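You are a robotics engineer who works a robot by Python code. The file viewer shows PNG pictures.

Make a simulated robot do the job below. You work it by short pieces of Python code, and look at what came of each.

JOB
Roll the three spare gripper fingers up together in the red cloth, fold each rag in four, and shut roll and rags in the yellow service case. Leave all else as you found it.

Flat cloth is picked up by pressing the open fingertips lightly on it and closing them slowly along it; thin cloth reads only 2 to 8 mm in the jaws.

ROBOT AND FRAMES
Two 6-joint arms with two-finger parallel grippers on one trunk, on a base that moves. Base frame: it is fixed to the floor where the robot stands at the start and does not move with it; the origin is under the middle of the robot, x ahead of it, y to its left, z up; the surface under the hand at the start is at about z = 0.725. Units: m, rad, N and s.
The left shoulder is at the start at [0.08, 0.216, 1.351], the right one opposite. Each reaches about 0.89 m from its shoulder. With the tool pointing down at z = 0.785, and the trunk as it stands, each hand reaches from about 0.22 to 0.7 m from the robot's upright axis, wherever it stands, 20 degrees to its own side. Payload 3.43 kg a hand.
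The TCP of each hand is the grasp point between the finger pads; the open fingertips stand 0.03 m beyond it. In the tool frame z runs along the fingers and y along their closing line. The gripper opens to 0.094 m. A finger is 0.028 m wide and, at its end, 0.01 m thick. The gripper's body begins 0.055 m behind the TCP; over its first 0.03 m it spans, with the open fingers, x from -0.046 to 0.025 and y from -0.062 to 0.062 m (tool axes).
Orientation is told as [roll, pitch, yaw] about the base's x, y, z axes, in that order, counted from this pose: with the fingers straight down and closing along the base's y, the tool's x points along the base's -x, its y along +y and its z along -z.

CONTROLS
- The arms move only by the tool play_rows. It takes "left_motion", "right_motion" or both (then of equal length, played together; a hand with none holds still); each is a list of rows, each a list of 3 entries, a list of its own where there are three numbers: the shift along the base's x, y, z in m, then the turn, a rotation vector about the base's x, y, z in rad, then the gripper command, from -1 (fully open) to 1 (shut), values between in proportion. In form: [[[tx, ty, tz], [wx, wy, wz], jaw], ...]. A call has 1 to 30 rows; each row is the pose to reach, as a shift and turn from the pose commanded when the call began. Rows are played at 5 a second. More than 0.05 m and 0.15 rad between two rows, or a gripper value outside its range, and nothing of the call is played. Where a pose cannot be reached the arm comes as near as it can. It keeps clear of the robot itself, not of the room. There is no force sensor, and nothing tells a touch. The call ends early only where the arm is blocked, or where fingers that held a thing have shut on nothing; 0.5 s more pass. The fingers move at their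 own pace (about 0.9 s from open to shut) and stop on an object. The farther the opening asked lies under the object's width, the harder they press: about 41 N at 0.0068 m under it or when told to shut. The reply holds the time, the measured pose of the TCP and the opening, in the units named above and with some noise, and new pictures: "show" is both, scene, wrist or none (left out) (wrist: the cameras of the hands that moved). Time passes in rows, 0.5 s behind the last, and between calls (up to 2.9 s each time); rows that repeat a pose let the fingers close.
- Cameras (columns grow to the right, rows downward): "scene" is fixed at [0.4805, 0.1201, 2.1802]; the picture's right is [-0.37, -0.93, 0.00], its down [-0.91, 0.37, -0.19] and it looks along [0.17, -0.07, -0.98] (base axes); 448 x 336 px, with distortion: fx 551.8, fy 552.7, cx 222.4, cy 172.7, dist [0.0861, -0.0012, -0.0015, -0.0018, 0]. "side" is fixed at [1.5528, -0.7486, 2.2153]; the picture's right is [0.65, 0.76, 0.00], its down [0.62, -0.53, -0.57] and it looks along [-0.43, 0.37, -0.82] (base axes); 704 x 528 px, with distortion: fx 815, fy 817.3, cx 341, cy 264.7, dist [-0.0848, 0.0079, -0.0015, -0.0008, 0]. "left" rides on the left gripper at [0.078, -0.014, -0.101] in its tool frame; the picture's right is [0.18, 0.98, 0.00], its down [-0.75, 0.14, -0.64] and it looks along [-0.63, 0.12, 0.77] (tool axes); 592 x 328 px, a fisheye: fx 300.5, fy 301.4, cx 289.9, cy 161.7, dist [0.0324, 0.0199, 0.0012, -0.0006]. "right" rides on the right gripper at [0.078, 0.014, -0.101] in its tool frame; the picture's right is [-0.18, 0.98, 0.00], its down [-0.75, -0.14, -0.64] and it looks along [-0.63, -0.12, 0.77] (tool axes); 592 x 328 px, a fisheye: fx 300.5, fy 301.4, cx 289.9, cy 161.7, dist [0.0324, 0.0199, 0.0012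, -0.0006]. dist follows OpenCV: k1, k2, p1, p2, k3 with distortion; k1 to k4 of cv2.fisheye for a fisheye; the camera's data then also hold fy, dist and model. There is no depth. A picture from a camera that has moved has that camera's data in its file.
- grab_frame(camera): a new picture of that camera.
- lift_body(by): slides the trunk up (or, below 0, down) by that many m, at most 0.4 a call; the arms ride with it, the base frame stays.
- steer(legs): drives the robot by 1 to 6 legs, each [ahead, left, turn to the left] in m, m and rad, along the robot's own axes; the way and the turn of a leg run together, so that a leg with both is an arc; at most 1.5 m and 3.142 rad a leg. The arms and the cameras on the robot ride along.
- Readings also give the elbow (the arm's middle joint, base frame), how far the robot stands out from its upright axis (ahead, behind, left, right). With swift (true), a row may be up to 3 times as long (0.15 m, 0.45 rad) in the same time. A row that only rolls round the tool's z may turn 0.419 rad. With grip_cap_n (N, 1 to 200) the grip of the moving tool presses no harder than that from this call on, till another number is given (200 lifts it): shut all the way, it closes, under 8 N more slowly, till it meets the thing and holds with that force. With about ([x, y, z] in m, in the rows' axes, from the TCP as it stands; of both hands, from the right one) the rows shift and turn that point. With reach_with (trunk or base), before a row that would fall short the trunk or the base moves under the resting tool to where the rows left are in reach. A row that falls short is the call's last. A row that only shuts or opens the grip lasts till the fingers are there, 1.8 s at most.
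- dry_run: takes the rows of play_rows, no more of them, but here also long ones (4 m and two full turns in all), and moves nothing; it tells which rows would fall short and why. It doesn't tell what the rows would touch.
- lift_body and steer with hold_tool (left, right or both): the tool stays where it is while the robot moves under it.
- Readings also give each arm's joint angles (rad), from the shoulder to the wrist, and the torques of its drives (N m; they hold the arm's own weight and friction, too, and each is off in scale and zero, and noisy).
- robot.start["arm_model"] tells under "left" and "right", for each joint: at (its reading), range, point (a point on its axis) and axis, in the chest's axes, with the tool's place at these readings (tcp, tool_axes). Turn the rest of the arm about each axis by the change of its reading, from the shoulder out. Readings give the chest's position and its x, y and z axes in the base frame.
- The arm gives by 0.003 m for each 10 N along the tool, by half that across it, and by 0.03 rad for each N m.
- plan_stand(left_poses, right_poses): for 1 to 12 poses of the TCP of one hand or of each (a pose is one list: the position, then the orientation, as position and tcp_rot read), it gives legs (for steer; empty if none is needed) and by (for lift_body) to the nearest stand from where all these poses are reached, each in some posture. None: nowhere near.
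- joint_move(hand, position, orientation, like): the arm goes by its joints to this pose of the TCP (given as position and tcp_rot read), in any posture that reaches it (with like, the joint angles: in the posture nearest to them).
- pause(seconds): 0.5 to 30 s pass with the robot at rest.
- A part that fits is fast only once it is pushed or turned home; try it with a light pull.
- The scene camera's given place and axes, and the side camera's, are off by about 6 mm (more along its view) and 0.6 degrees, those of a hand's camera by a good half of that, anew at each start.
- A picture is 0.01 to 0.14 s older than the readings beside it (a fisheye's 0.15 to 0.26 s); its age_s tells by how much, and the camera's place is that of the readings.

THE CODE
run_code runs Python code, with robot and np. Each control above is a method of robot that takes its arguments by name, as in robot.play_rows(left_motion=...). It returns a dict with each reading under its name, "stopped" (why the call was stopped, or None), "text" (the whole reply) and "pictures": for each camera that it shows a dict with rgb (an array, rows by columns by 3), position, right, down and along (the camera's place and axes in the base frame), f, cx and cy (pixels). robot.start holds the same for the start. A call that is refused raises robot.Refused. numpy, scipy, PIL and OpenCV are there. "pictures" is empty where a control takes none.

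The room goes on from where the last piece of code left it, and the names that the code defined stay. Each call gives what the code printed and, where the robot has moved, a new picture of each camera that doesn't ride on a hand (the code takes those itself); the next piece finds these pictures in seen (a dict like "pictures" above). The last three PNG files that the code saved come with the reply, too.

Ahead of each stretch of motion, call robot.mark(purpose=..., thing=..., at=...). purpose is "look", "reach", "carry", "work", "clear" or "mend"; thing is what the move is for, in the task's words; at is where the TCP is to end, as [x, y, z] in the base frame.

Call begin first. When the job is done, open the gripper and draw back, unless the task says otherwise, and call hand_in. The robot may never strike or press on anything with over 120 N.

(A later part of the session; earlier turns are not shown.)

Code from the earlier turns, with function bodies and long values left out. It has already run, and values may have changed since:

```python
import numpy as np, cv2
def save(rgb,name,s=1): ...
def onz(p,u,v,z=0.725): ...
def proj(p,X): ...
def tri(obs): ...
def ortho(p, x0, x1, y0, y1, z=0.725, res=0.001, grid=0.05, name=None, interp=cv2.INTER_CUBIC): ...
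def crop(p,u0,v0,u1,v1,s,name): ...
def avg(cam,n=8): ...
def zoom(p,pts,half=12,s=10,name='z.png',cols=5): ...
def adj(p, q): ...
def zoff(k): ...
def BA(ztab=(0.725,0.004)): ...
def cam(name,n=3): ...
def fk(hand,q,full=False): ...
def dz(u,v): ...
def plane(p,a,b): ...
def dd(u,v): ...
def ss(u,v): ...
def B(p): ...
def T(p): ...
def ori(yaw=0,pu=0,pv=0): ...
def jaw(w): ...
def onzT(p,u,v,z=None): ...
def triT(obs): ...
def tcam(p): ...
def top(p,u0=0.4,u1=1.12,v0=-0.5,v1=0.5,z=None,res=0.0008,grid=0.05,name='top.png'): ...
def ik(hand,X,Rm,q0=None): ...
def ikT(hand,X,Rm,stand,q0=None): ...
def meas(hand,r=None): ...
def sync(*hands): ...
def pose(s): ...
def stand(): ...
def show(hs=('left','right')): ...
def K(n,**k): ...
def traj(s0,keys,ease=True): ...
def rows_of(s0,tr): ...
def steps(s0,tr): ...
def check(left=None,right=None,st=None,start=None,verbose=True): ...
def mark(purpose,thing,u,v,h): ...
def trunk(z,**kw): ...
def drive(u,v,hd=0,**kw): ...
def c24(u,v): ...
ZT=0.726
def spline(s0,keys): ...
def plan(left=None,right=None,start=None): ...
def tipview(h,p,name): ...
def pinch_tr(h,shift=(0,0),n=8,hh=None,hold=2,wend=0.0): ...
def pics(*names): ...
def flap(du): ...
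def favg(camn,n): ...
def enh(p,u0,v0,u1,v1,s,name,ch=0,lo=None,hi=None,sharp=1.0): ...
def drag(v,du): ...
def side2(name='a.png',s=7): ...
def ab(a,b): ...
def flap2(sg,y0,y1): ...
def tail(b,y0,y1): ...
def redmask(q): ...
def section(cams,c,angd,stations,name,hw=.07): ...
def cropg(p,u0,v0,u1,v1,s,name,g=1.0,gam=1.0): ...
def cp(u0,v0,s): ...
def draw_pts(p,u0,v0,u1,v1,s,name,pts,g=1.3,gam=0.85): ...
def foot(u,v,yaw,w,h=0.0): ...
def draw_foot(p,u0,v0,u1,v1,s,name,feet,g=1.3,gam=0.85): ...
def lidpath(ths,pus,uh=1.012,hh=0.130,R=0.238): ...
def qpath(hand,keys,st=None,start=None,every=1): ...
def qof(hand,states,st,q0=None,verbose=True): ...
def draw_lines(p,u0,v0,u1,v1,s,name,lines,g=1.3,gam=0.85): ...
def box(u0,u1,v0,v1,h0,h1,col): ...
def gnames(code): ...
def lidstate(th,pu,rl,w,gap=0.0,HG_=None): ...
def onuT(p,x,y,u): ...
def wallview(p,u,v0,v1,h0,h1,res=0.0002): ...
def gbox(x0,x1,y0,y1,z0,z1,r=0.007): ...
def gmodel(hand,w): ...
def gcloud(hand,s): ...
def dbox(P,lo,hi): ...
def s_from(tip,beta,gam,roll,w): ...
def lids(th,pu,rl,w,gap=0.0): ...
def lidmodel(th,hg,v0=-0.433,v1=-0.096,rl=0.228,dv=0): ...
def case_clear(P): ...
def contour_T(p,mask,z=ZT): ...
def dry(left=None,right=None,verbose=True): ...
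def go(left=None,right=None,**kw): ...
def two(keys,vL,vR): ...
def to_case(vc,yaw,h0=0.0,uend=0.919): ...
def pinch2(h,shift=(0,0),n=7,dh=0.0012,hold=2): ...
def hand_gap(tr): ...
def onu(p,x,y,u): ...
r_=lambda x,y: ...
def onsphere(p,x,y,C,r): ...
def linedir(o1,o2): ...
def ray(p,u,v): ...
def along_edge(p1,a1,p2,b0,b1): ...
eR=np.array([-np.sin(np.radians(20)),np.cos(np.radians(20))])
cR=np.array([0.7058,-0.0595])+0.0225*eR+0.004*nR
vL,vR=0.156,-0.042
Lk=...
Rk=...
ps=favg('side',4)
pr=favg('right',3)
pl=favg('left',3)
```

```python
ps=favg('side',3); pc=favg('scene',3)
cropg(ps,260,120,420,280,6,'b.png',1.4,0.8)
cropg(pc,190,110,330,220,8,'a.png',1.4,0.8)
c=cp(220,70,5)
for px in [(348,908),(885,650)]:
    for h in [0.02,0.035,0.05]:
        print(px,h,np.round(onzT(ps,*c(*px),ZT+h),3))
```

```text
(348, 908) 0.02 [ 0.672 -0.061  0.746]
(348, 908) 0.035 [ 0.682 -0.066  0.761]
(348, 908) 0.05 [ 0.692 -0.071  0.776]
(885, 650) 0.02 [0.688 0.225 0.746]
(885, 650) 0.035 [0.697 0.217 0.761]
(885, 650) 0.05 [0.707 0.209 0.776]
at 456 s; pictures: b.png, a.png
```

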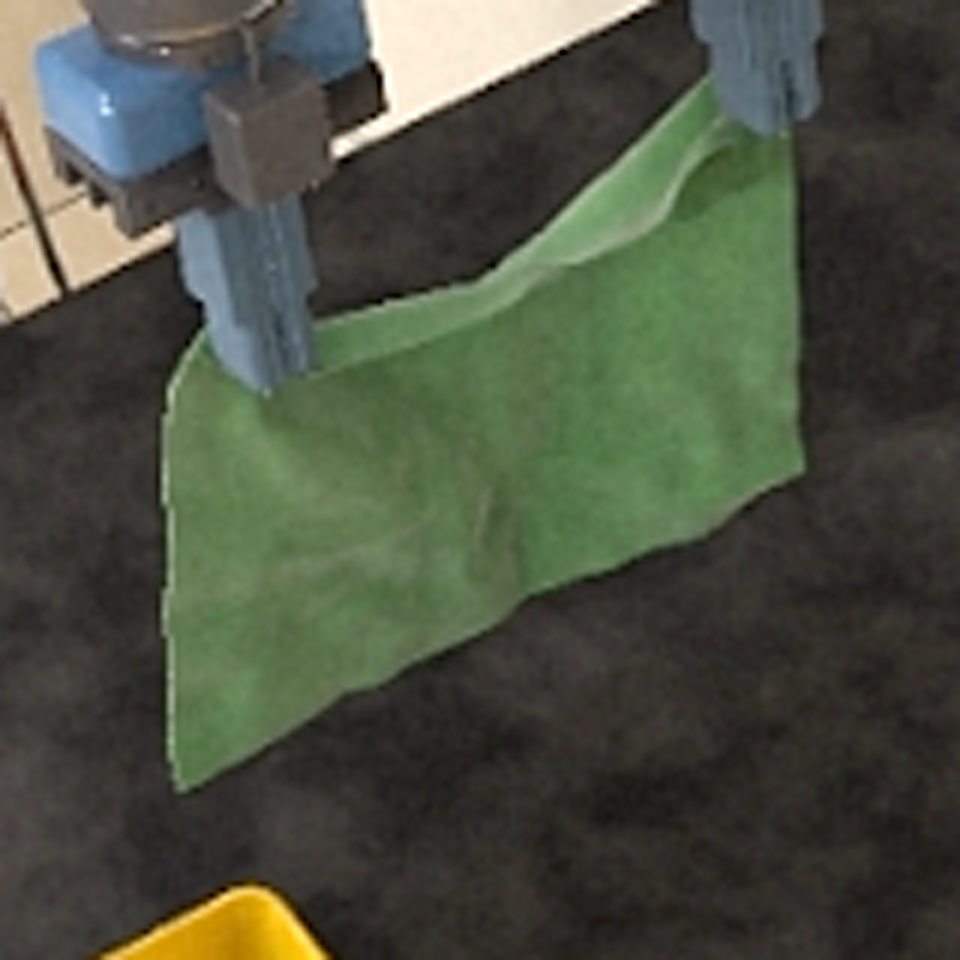

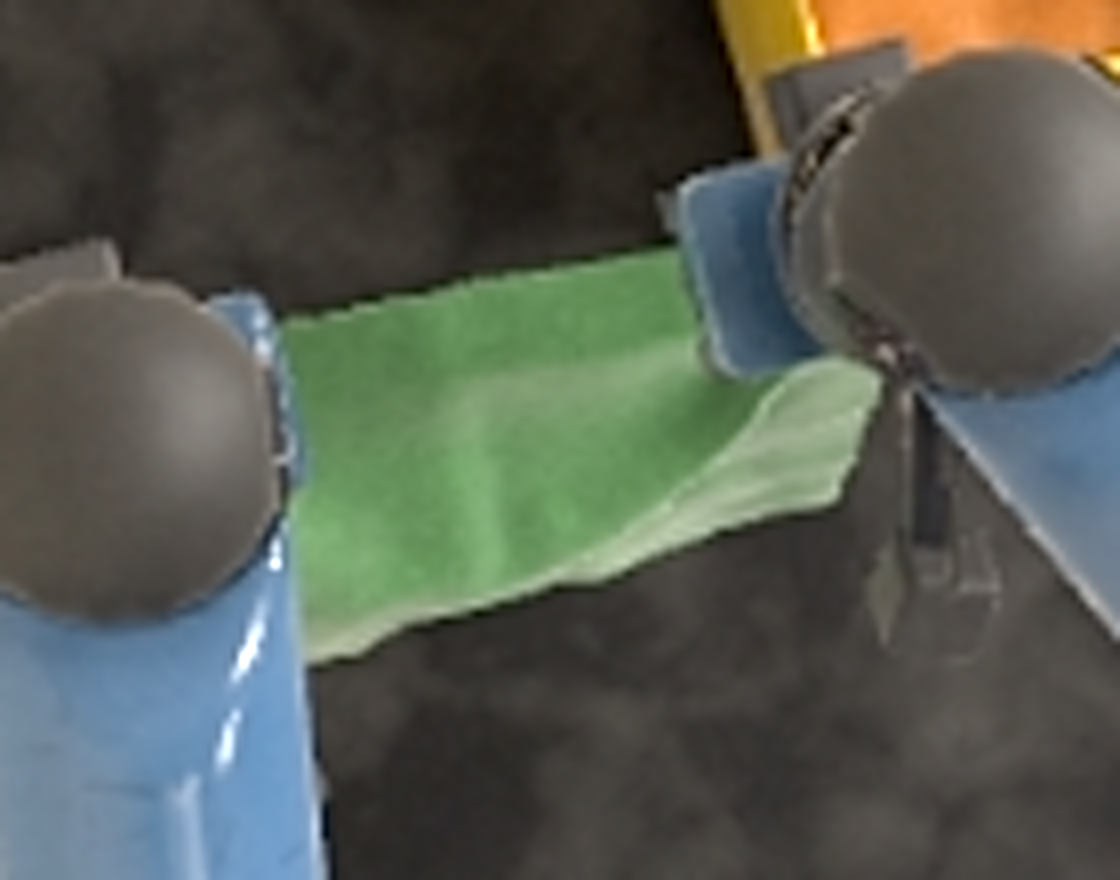

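```python
vL,vR=0.158,-0.043
keys=[(2,dict(u=.738,h=.283,pu=14)),(1,dict(u=.73,h=.268,pu=13)),(2,dict(u=.70,h=.243,pu=12)),(3,dict(u=.638,h=.187,pu=9)),(3,dict(u=.578,h=.13,pu=5)),(1,dict(u=.568,h=.112,pu=4))]
Lk,Rk=two(keys,vL,vR)
check(Lk,Rk)
mark('work','green rag',0.568,0.057,0.112)
go(Lk,Rk)
ps=favg('side',3); pc=favg('scene',3); pr=favg('right',2); pl=favg('left',2)
cropg(ps,240,130,420,290,6,'b.png',1.4,0.8)
cropg(pr,0,0,592,328,2,'a.png',1.2,0.85)
cropg(pl,0,0,592,328,2,'c.png',1.2,0.85)
```

```text
left rows 12 step 0.029 0.025 unreach [] 0.0 elbowq 1.86..2.08 wristq -1.81 roll 0.14..0.24 elbow zmin 1.13 vmax 0.23
right rows 12 step 0.029 0.025 unreach [] 0.0 elbowq 1.72..1.94 wristq -1.81 roll 0.47..0.75 elbow zmin 1.13 vmax -0.19
left meas [0.5686, 0.1581, 0.1121, 0.2, 3.8, -0.2, 0.0022] err mm [0.6 0.1 0.1] tq [0.08, 1.12, 0.18, 7.01, -0.02, -0.05, 0.01]
right meas [0.5681, -0.0435, 0.1122, 0.2, 3.8, 0.0, 0.002] err mm [ 0.1 -0.5  0.2] tq [0.57, 3.04, 0.71, 6.9, -0.14, 0.08, -0.11]
t 458.7 stand [ 0.276 -0.009 -0.027  1.495] stopped None
at 459 s; pictures: scene, side, b.png, a.png, c.png
```

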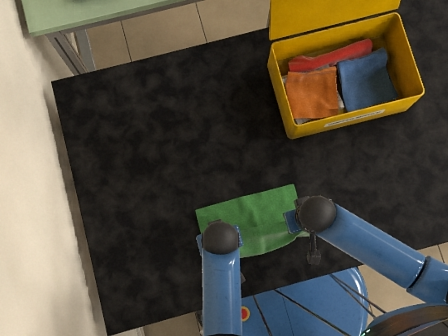

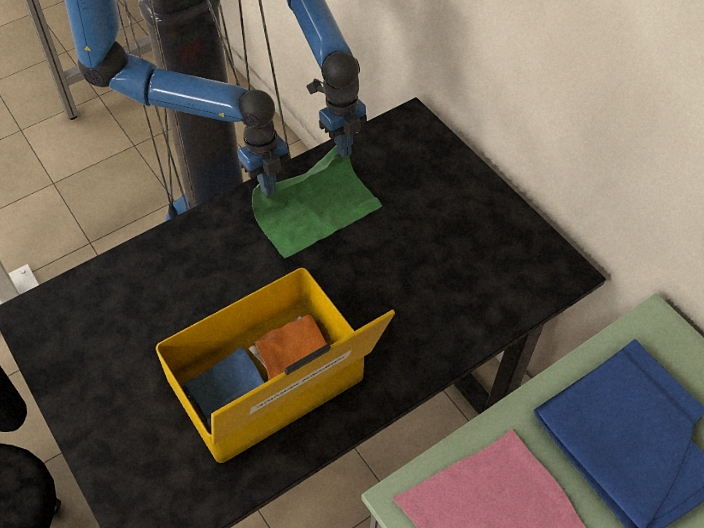

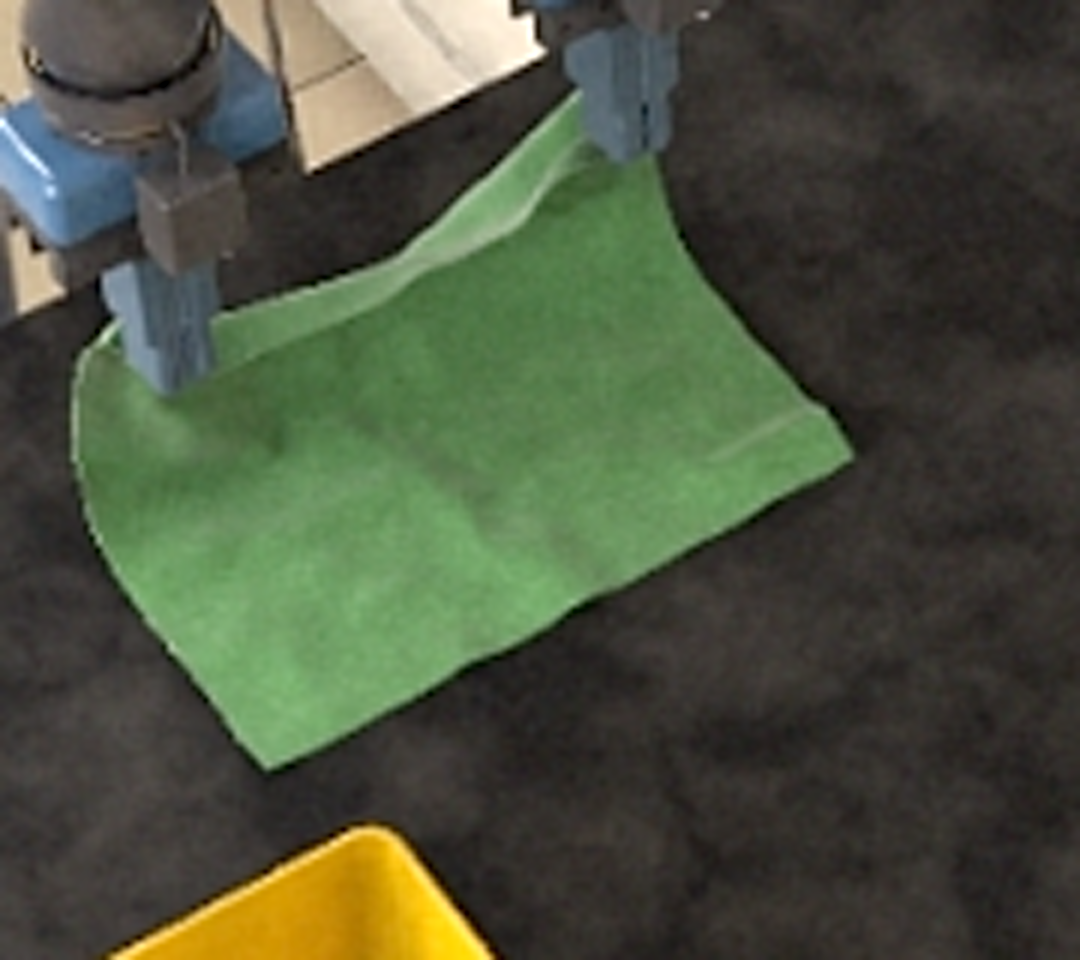

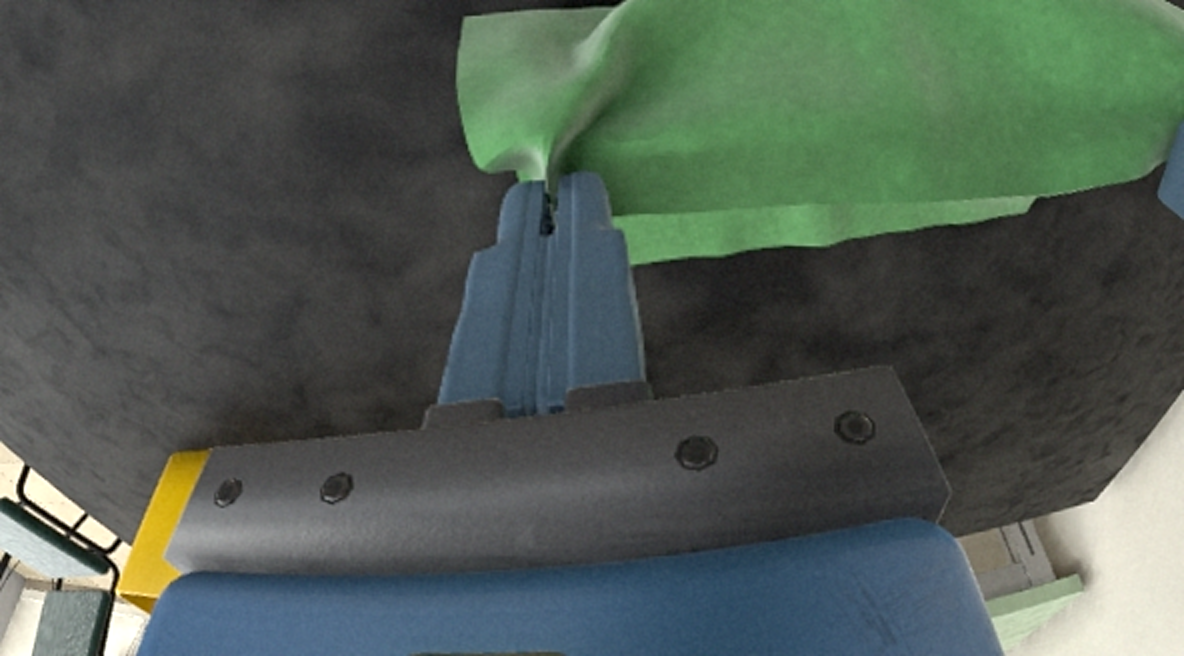

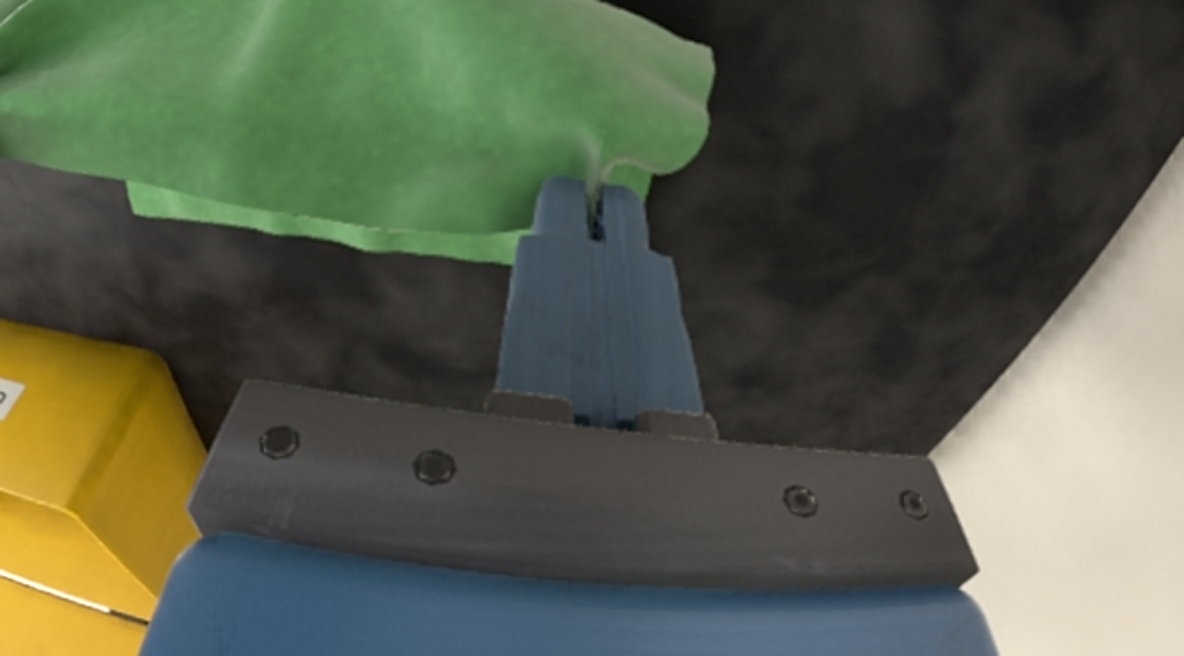

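```python
c=cp(240,130,6);z=ZT+0.002
print('R side',onzT(ps,*c(268,770),z),'L side',onzT(ps,*c(854,457),z))
print('R from left cam',onzT(pl,*r_(133,216),z),'L from right cam',onzT(pr,*r_(1028,211),z))
for px in [(640,264),(730,254),(830,245),(930,226)]: print('hem r',np.round(onzT(pr,*r_(*px),z),4))
for px in [(260,232),(380,251),(510,264)]: print('hem l',np.round(onzT(pl,*r_(*px),z),4))
print('R side edge',[np.round(onzT(ps,*c(*p),z),3) for p in [(200,685),(130,595)]])
print('L side edge',[np.round(onzT(ps,*c(*p),z),3) for p in [(790,378),(730,310)]])
cropg(pc,180,170,320,270,8,'a.png',1.4,0.8)
```

```text
R side [ 0.67003142 -0.07378322  0.728     ] L side [0.67177729 0.19555661 0.728     ]
R from left cam [ 0.67750083 -0.08088196  0.728     ] L from right cam [0.67366646 0.19816045 0.728     ]
hem r [ 0.6747 -0.0264  0.728 ]
hem r [0.6767 0.0203 0.728 ]
hem r [0.6799 0.0747 0.728 ]
hem r [0.6759 0.1332 0.728 ]
hem l [0.6777 0.0027 0.728 ]
hem l [0.6797 0.0708 0.728 ]
hem l [0.676  0.1391 0.728 ]
R side edge [array([ 0.622, -0.074,  0.728]), array([ 0.57 , -0.074,  0.728])]
L side edge [array([0.625, 0.198, 0.728]), array([0.583, 0.199, 0.728])]
at 459 s; pictures: a.png
```

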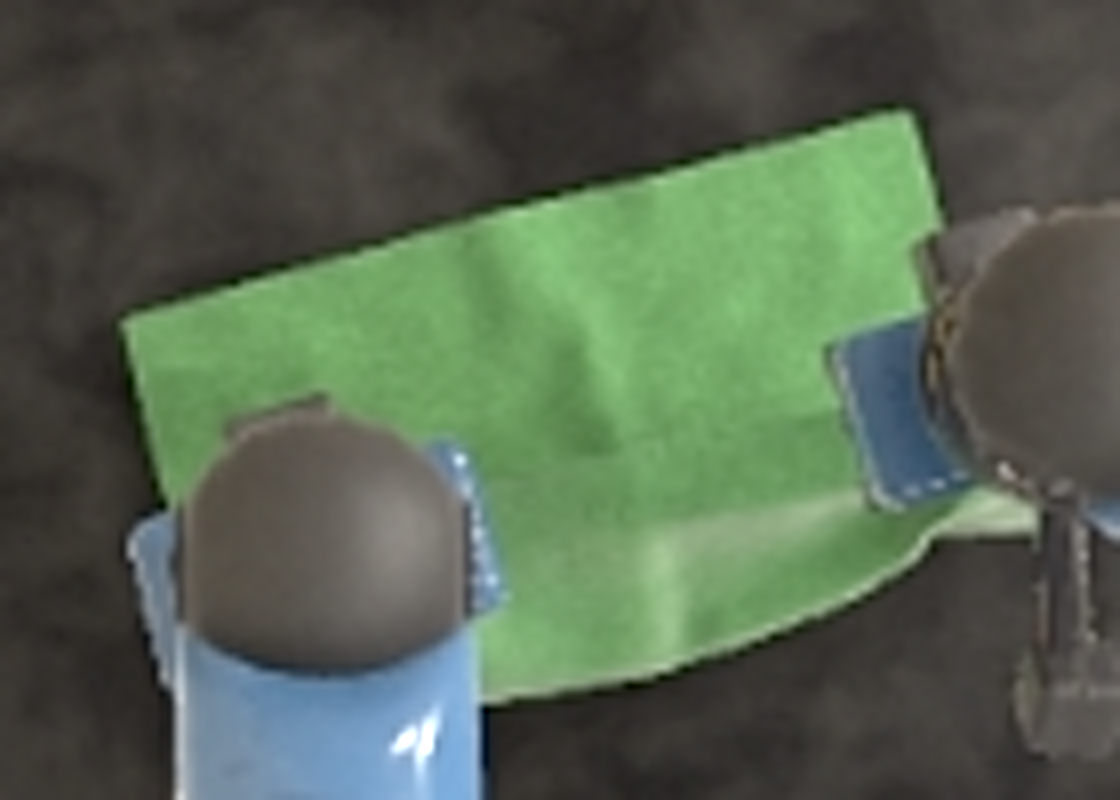

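```python
vL,vR=0.161,-0.040
keys=[(2,dict(u=.592,h=.086,pu=3)),(2,dict(u=.632,h=.052,pu=1)),(2,dict(u=.664,h=.022,pu=0))]
Lk,Rk=two(keys,vL,vR)
mark('work','green rag',0.672,0.06,0.003)
go(Lk,Rk)
ps=favg('side',3); pc=favg('scene',3); pr=favg('right',2); pl=favg('left',2)
cropg(ps,240,130,420,290,6,'b.png',1.4,0.8)
cropg(pr,0,0,592,328,2,'a.png',1.2,0.85)
cropg(pl,0,0,592,328,2,'c.png',1.2,0.85)
```

```text
left meas [0.6653, 0.161, 0.0221, -0.1, -0.2, 0.3, 0.0022] err mm [1.3 0.  0.1] tq [0.01, 7.23, -0.11, 6.2, -0.02, -0.08, -0.03]
right meas [0.6658, -0.0399, 0.0214, 0.1, 0.1, 0.1, 0.002] err mm [ 1.8  0.1 -0.6] tq [0.13, 8.53, 0.82, 5.91, -0.14, -0.04, -0.04]
t 461.4 stand [ 0.276 -0.009 -0.027  1.495] stopped None
at 461 s; pictures: scene, side, b.png, a.png, c.png
```

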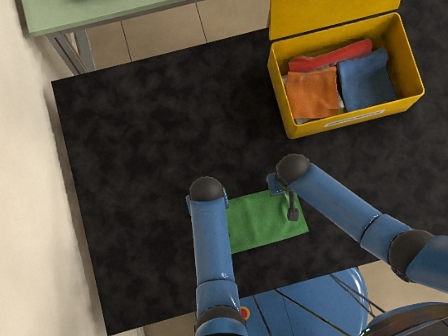

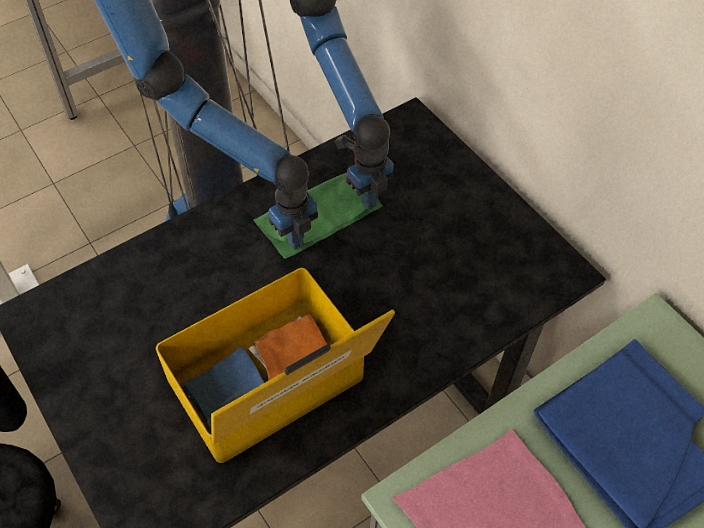

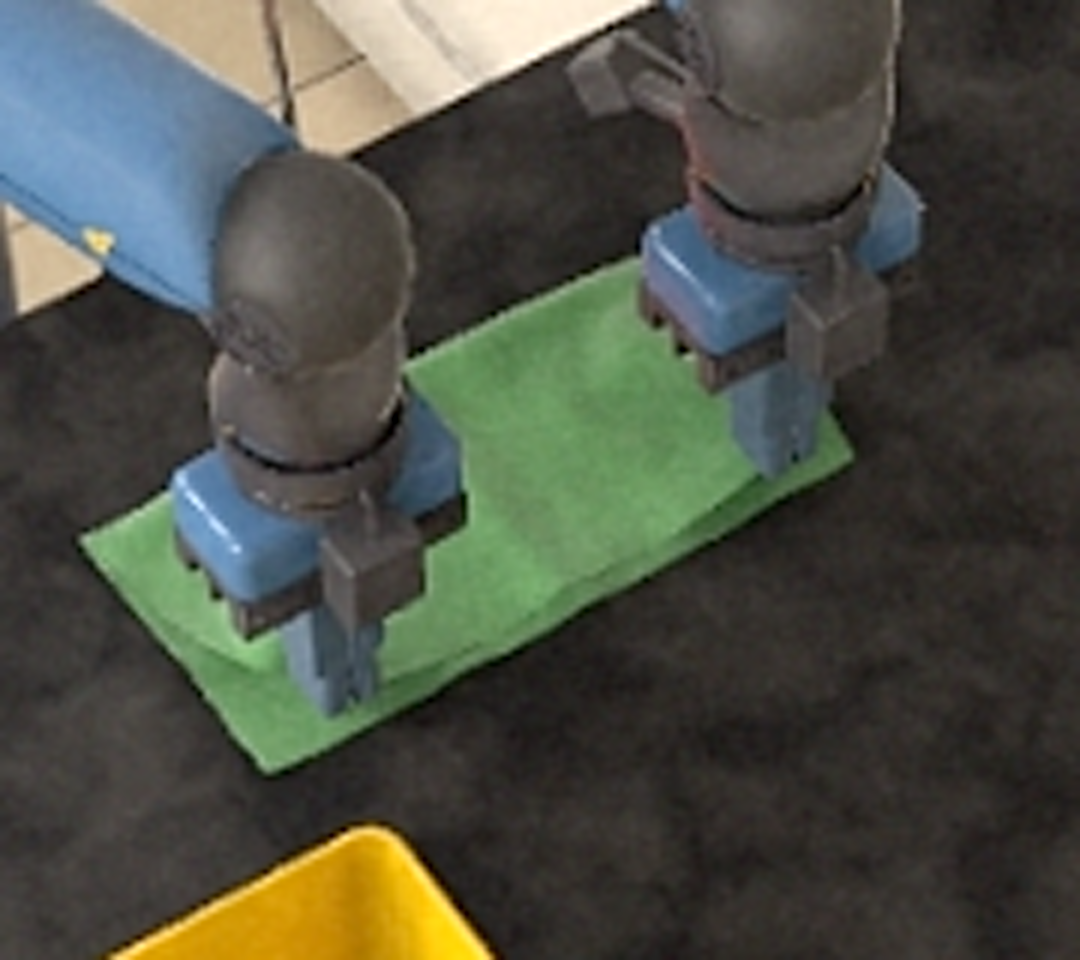

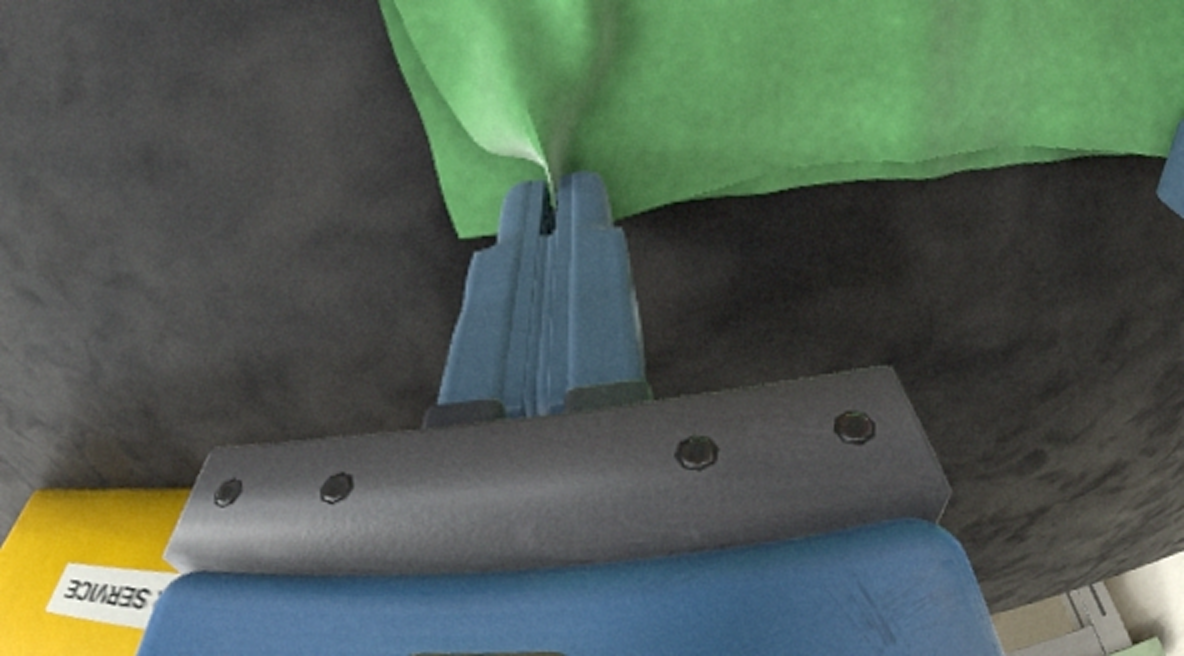

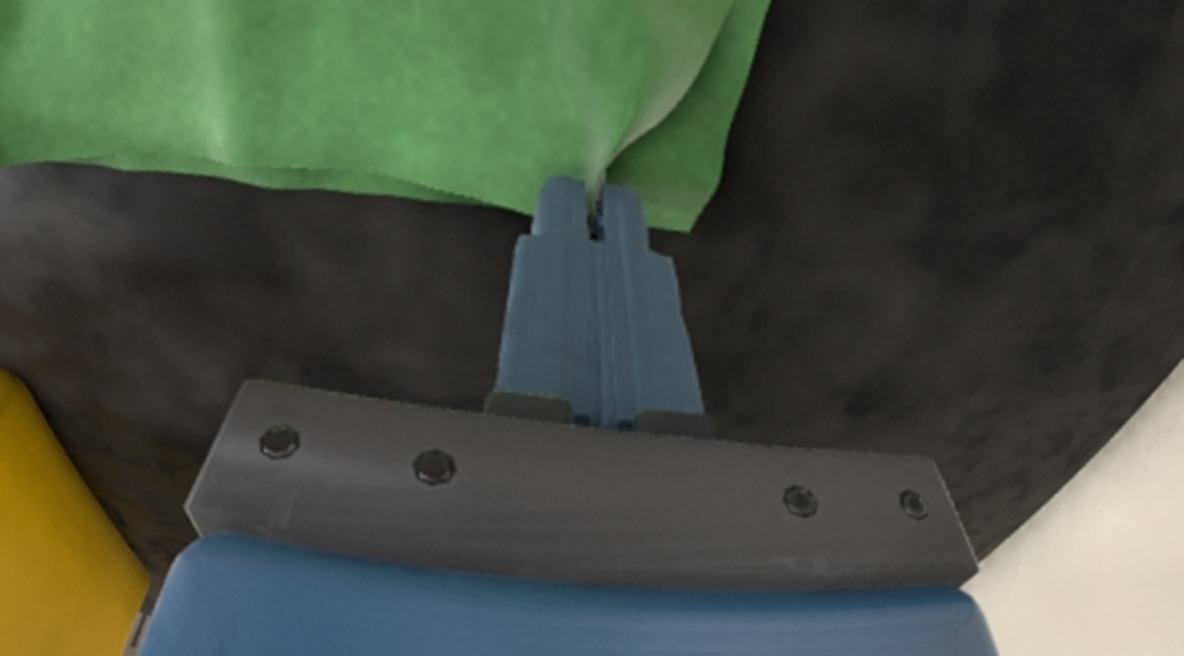

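```python
Lk=[K(2,u=0.673,h=0.007),K(1,h=0.003),K(4,v=vL+0.015,w=0.032),K(1),K(2,h=0.035)]
Rk=[K(2,u=0.6715,h=0.007),K(1,h=0.003),K(4,v=vR-0.015,w=0.032),K(1),K(2,h=0.035)]
go(Lk,Rk)
ps=favg('side',3); pc=favg('scene',3); pr=favg('right',2); pl=favg('left',2)
cropg(ps,240,130,420,290,6,'b.png',1.4,0.8)
cropg(pr,0,0,592,328,2,'a.png',1.2,0.85)
cropg(pl,0,0,592,328,2,'c.png',1.2,0.85)
```

```text
left meas [0.6738, 0.1763, 0.0354, -0.1, -0.1, 0.1, 0.0325] err mm [0.8 0.3 0.4] tq [0.04, 7.43, -0.09, 6.17, -0.03, 0.0, 0.0]
right meas [0.6717, -0.055, 0.0345, 0.2, 0.1, 0.1, 0.0315] err mm [ 0.2  0.  -0.5] tq [-0.02, 8.2, 0.68, 6.21, -0.2, 0.0, -0.06]
t 464.6 stand [ 0.276 -0.009 -0.027  1.495] stopped None
at 465 s; pictures: scene, side, b.png, a.png, c.png
```

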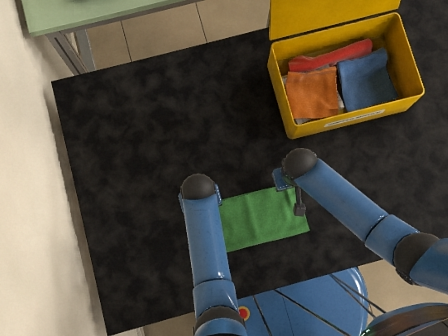

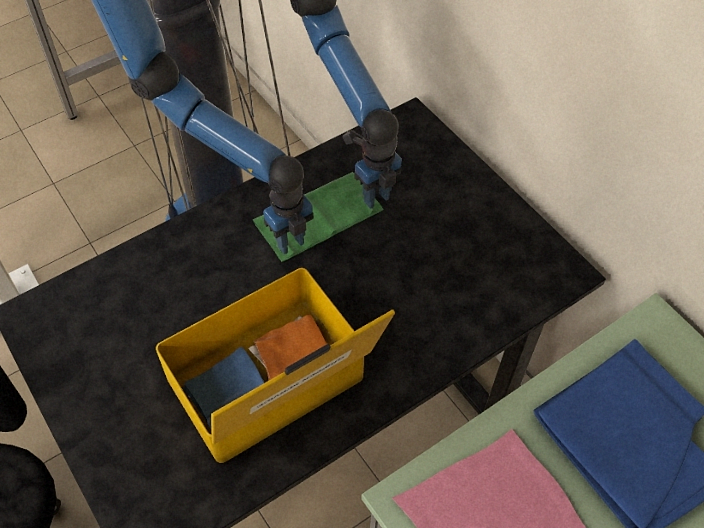

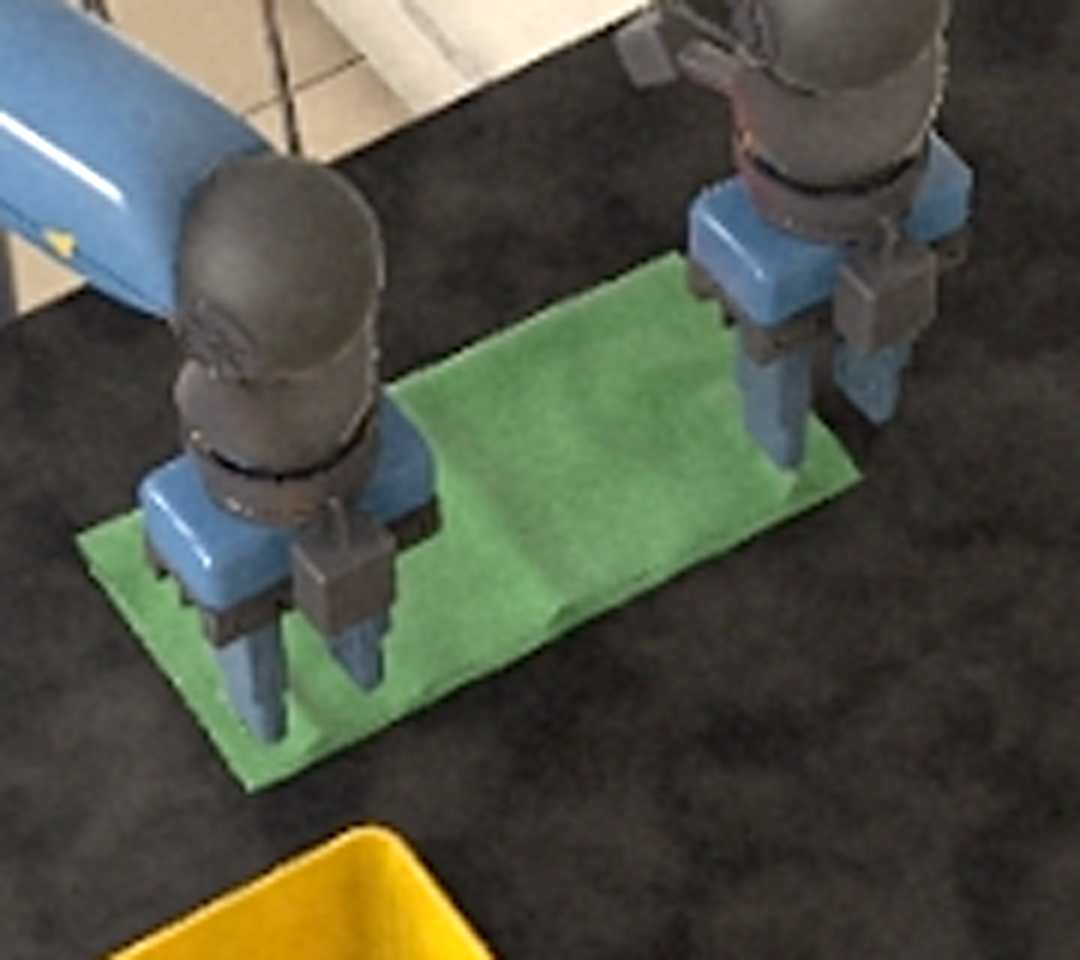

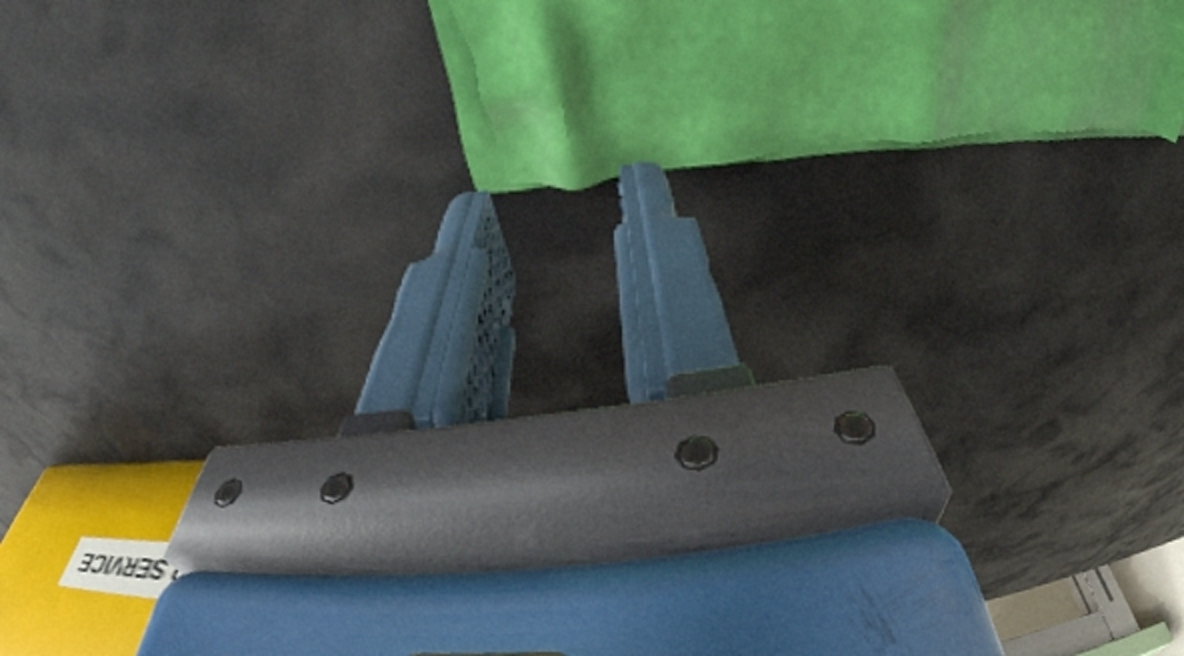

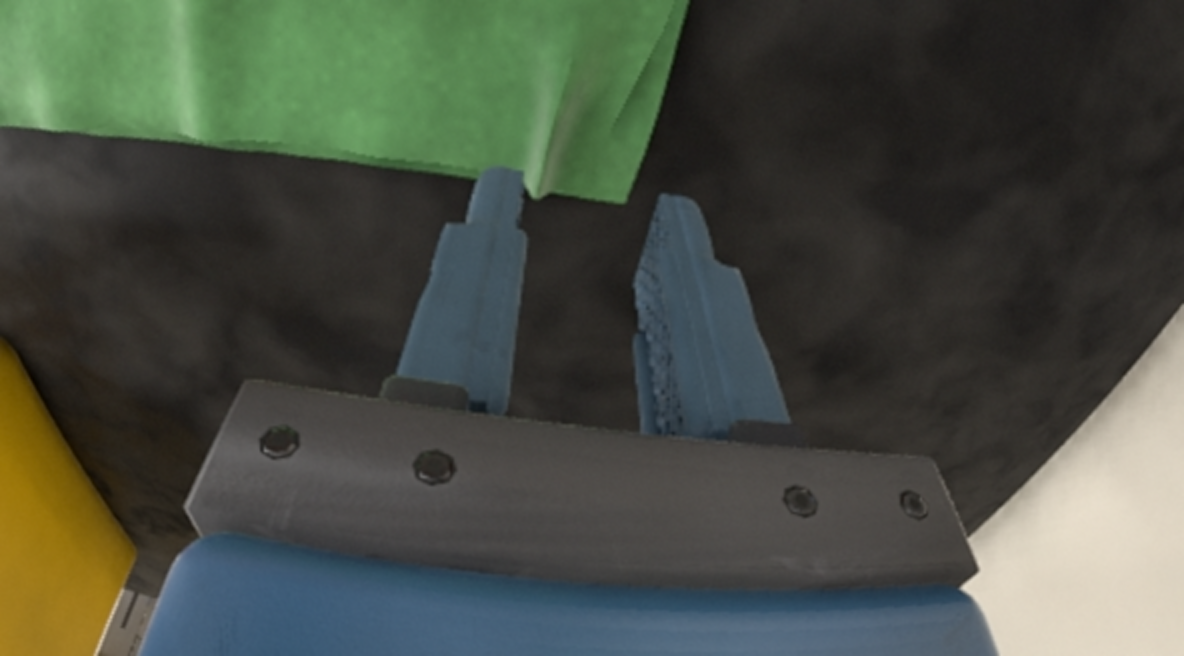

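```python
c=cp(240,130,6);z=ZT+0.002
for nm,px in [('Rfar',(250,791)),('Lfar',(863,477)),('Lnear',(676,252)),('Rnear',(76,541))]:
    print(nm,np.round(onzT(ps,*c(*px),z),4))
print('Rfar r',np.round(onzT(pr,*r_(478,192),z),4),'Lfar l',np.round(onzT(pl,*r_(626,203),z),4))
Lk=[K(2,v=0.20,h=0.07),K(5,u=0.62,v=0.30,h=0.20,pu=8,w=0.03)]
Rk=[K(2,u=0.66,v=-0.035,h=0.05,w=0.04),K(3,u=0.612,v=0.05,h=0.042,w=0.052),K(2,u=0.607,v=0.058,h=0.028)]
check(Lk,Rk); print(dry(Lk,Rk,False))
tr,n=plan(Lk,Rk); print(hand_gap(tr))
```

```text
Rfar [ 0.6744 -0.0844  0.728 ]
Lfar [0.6819 0.1926 0.728 ]
Lnear [0.545  0.1988 0.728 ]
Rnear [ 0.536  -0.0775  0.728 ]
Rfar r [ 0.6752 -0.0835  0.728 ] Lfar l [0.6846 0.1924 0.728 ]
left rows 7 step 0.042 0.039 unreach [] 0.0 elbowq 1.34..2.05 wristq -1.62 roll -0.38..0.06 elbow zmin 1.13 vmax 0.21
right rows 7 step 0.042 0.000 unreach [] 0.0 elbowq 1.01..1.21 wristq -1.28 roll 0.52..0.84 elbow zmin 1.14 vmax -0.15
True
[0.125, 0.127, 0.12, 0.11, 0.114, 0.13, 0.142]
at 465 s; pictures: scene, side
```

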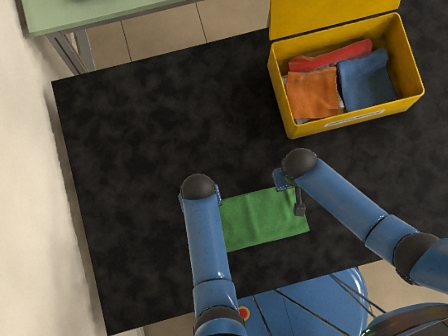

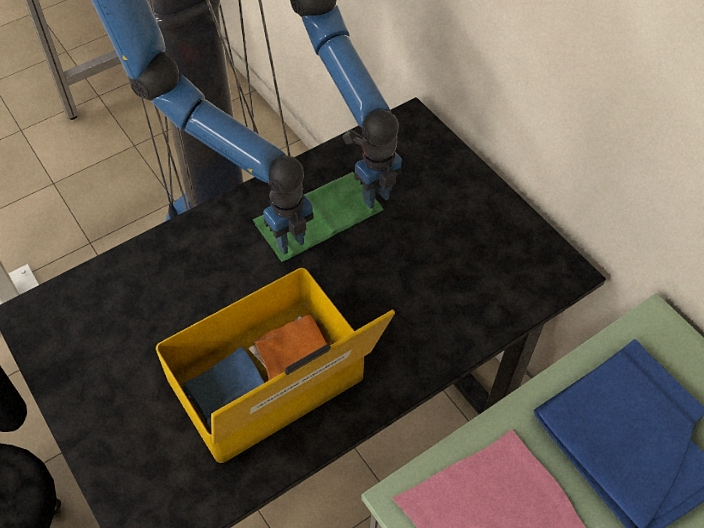

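```python
mark('reach','green rag',0.611,0.0575,0.0)
Lk=[K(2,v=0.20,h=0.07),K(5,u=0.62,v=0.30,h=0.20,pu=8,w=0.03),K(3)]
Rk=[K(2,u=0.66,v=-0.035,h=0.048,w=0.04),K(3,u=0.616,v=0.048,h=0.038,w=0.052,yaw=-1.7),K(2,u=0.611,v=0.0575,h=0.012),K(2,h=-0.004),K(1)]
go(Lk,Rk)
go(None,pinch2('right',(0,0),n=10,dh=0.0015,hold=3))
ps=favg('side',3); pc=favg('scene',3); pr=favg('right',2); pl=favg('left',2)
show()
cropg(ps,240,130,420,290,6,'b.png',1.4,0.8)
cropg(pr,0,0,592,328,2,'a.png',1.2,0.85)
cropg(pl,0,0,592,328,2,'c.png',1.2,0.85)
```

```text
left meas [0.6197, 0.3002, 0.2004, 0.1, 7.8, 0.0, 0.0295] err mm [-0.3  0.2  0.4] tq [-0.13, 3.35, 0.1, 7.37, 0.03, 0.09, 0.02]
right meas [0.6126, 0.0596, 0.0011, -1.9, 0.4, 0.1, 0.0512] err mm [1.6 2.1 5.1] tq [0.03, 4.98, 0.78, 1.99, -0.14, 0.06, -0.09]
t 467.5 stand [ 0.274 -0.009 -0.021  1.495] stopped None
right meas [0.6125, 0.0596, 0.0012, -1.9, 0.3, 0.3, 0.0045] err mm [1.5 2.1 3.7] tq [0.1, 5.87, 0.77, 2.3, -0.21, -0.15, -0.1]
t 475.4 stand [ 0.275 -0.009 -0.027  1.495] stopped None
left meas [0.62, 0.3002, 0.2005, 0.1, 7.8, 0.0, 0.0295] err mm [0.  0.2 0.5] tq [-0.02, 3.29, 0.06, 7.18, 0.04, 0.15, 0.0]
right meas [0.6125, 0.0596, 0.0012, -1.9, 0.3, 0.3, 0.0045] err mm [1.5 2.1 3.7] tq [0.1, 5.87, 0.77, 2.3, -0.21, -0.15, -0.1]
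t 475.4 stand [ 0.275 -0.009 -0.027  1.495] stopped None
at 475 s; pictures: scene, side, b.png, a.png, c.png
```

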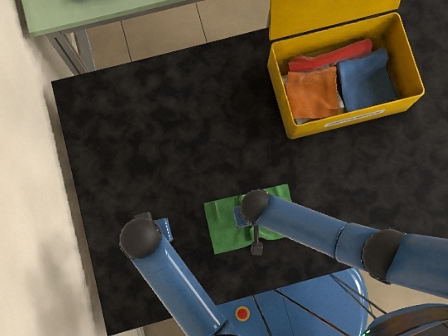

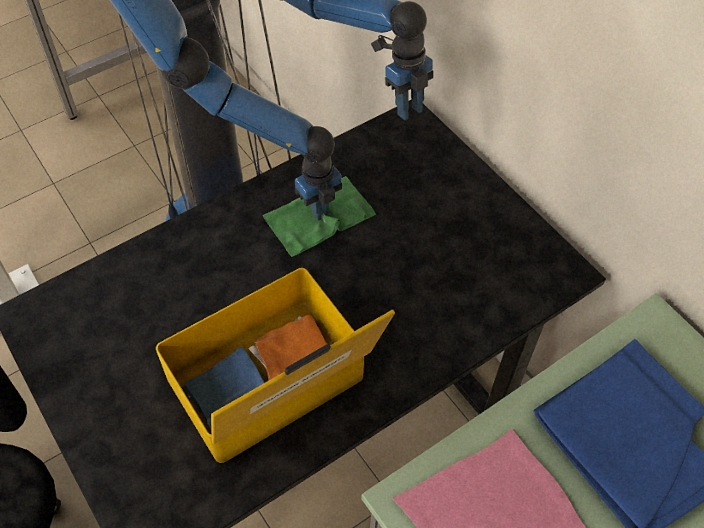

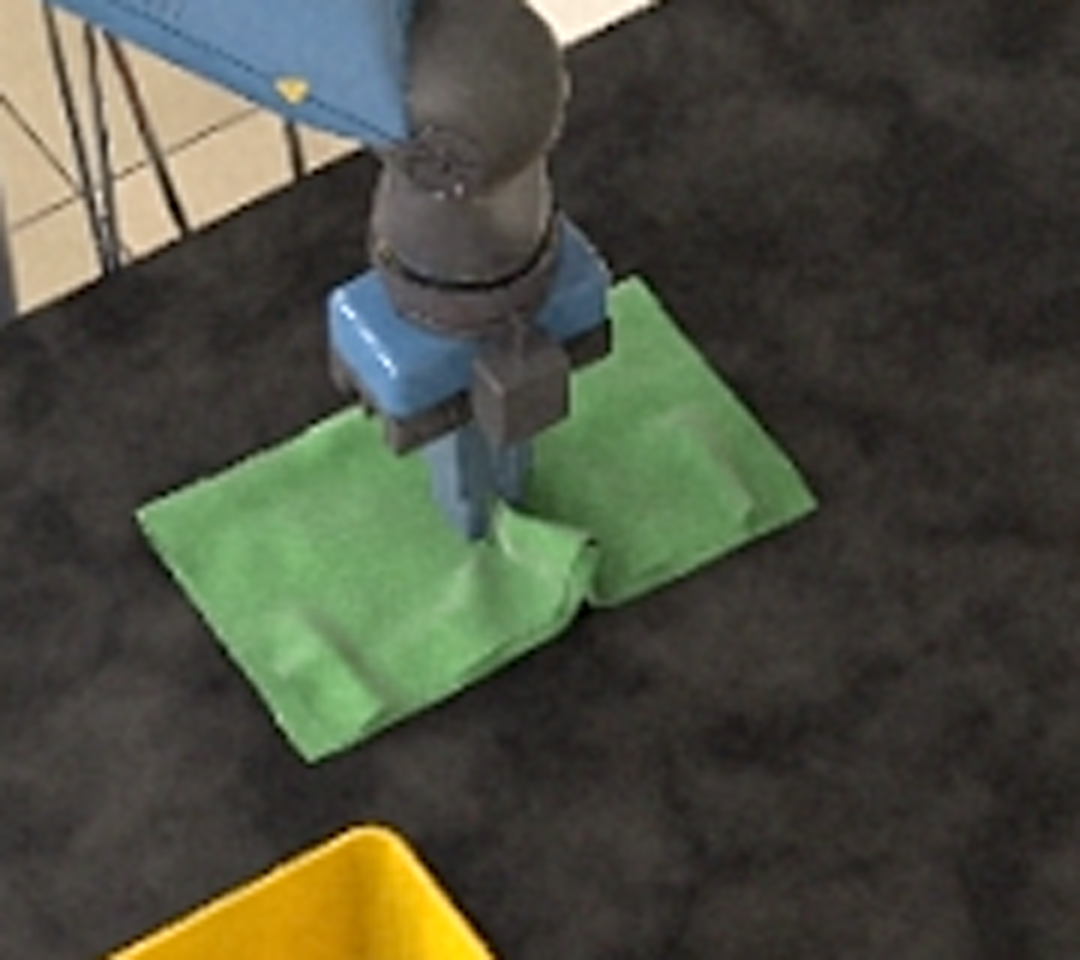

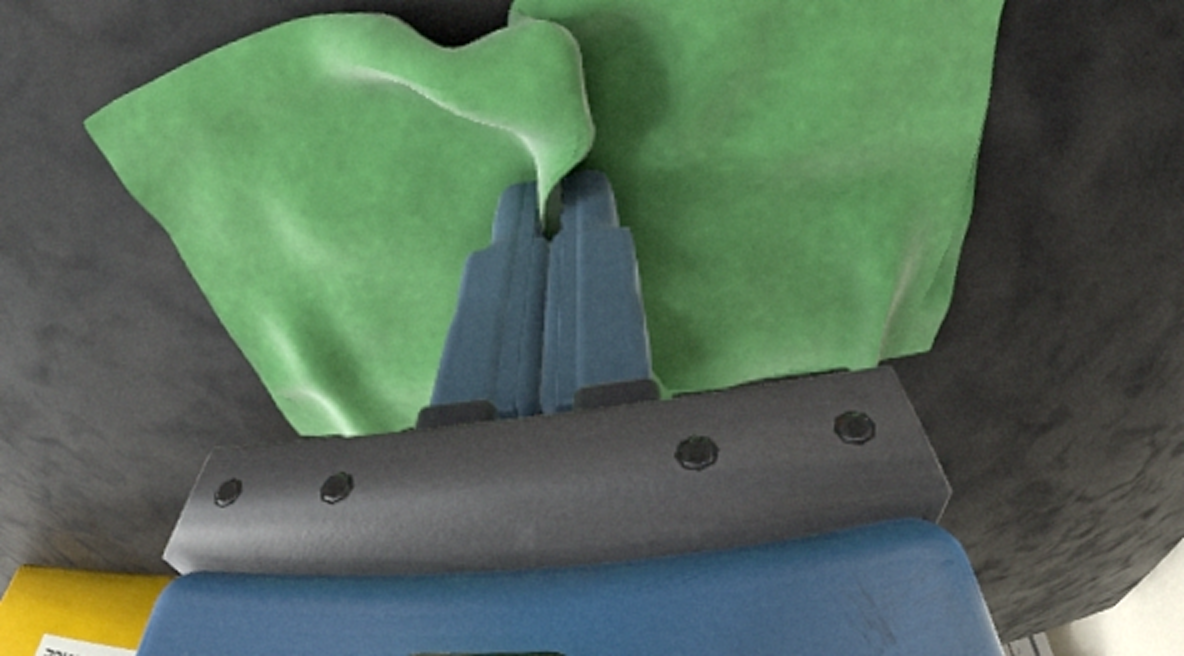

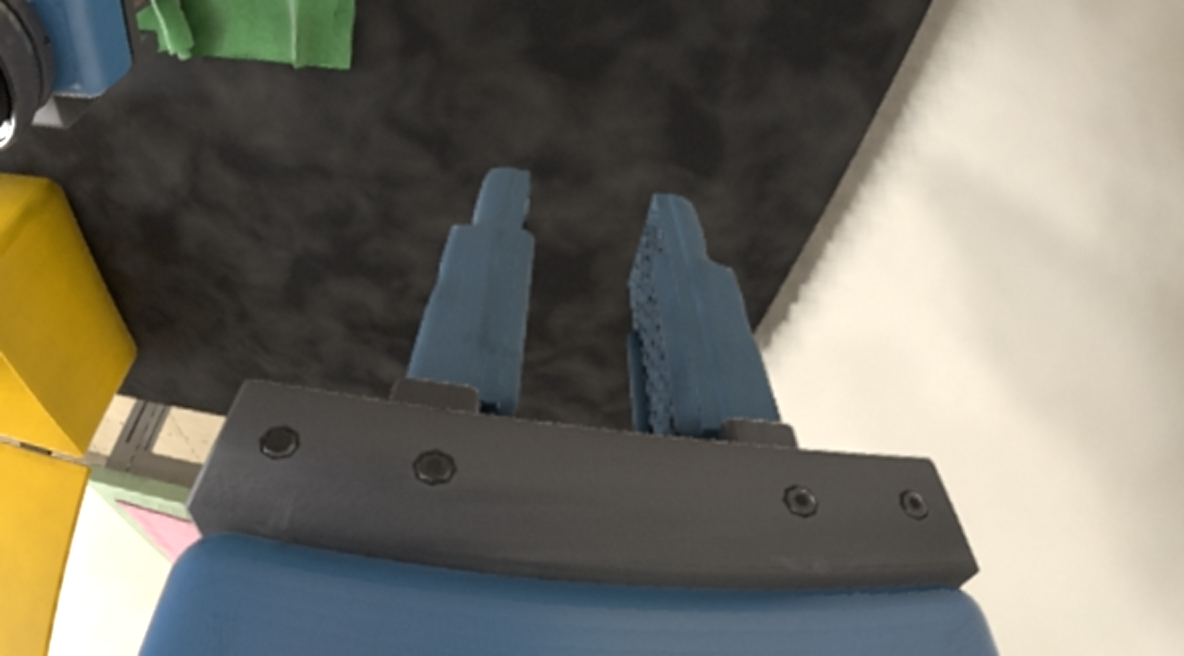

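```python
mark('work','green rag',0.611,0.0575,0.16)
go(None,[K(2,h=0.012),K(2,h=0.05)])
ps=favg('side',3); pr=favg('right',2); pl=favg('left',2)
cropg(ps,240,130,420,290,6,'b.png',1.4,0.8)
cropg(pr,0,0,592,328,2,'a.png',1.2,0.85)
```

```text
right meas [0.6112, 0.0572, 0.0503, -1.9, -0.0, -0.3, 0.003] err mm [ 0.2 -0.3  0.3] tq [0.22, 9.85, 0.77, 5.84, -0.17, 0.05, -0.1]
t 476.8 stand [ 0.276 -0.009 -0.027  1.495] stopped None
at 477 s; pictures: scene, side, b.png, a.png
```

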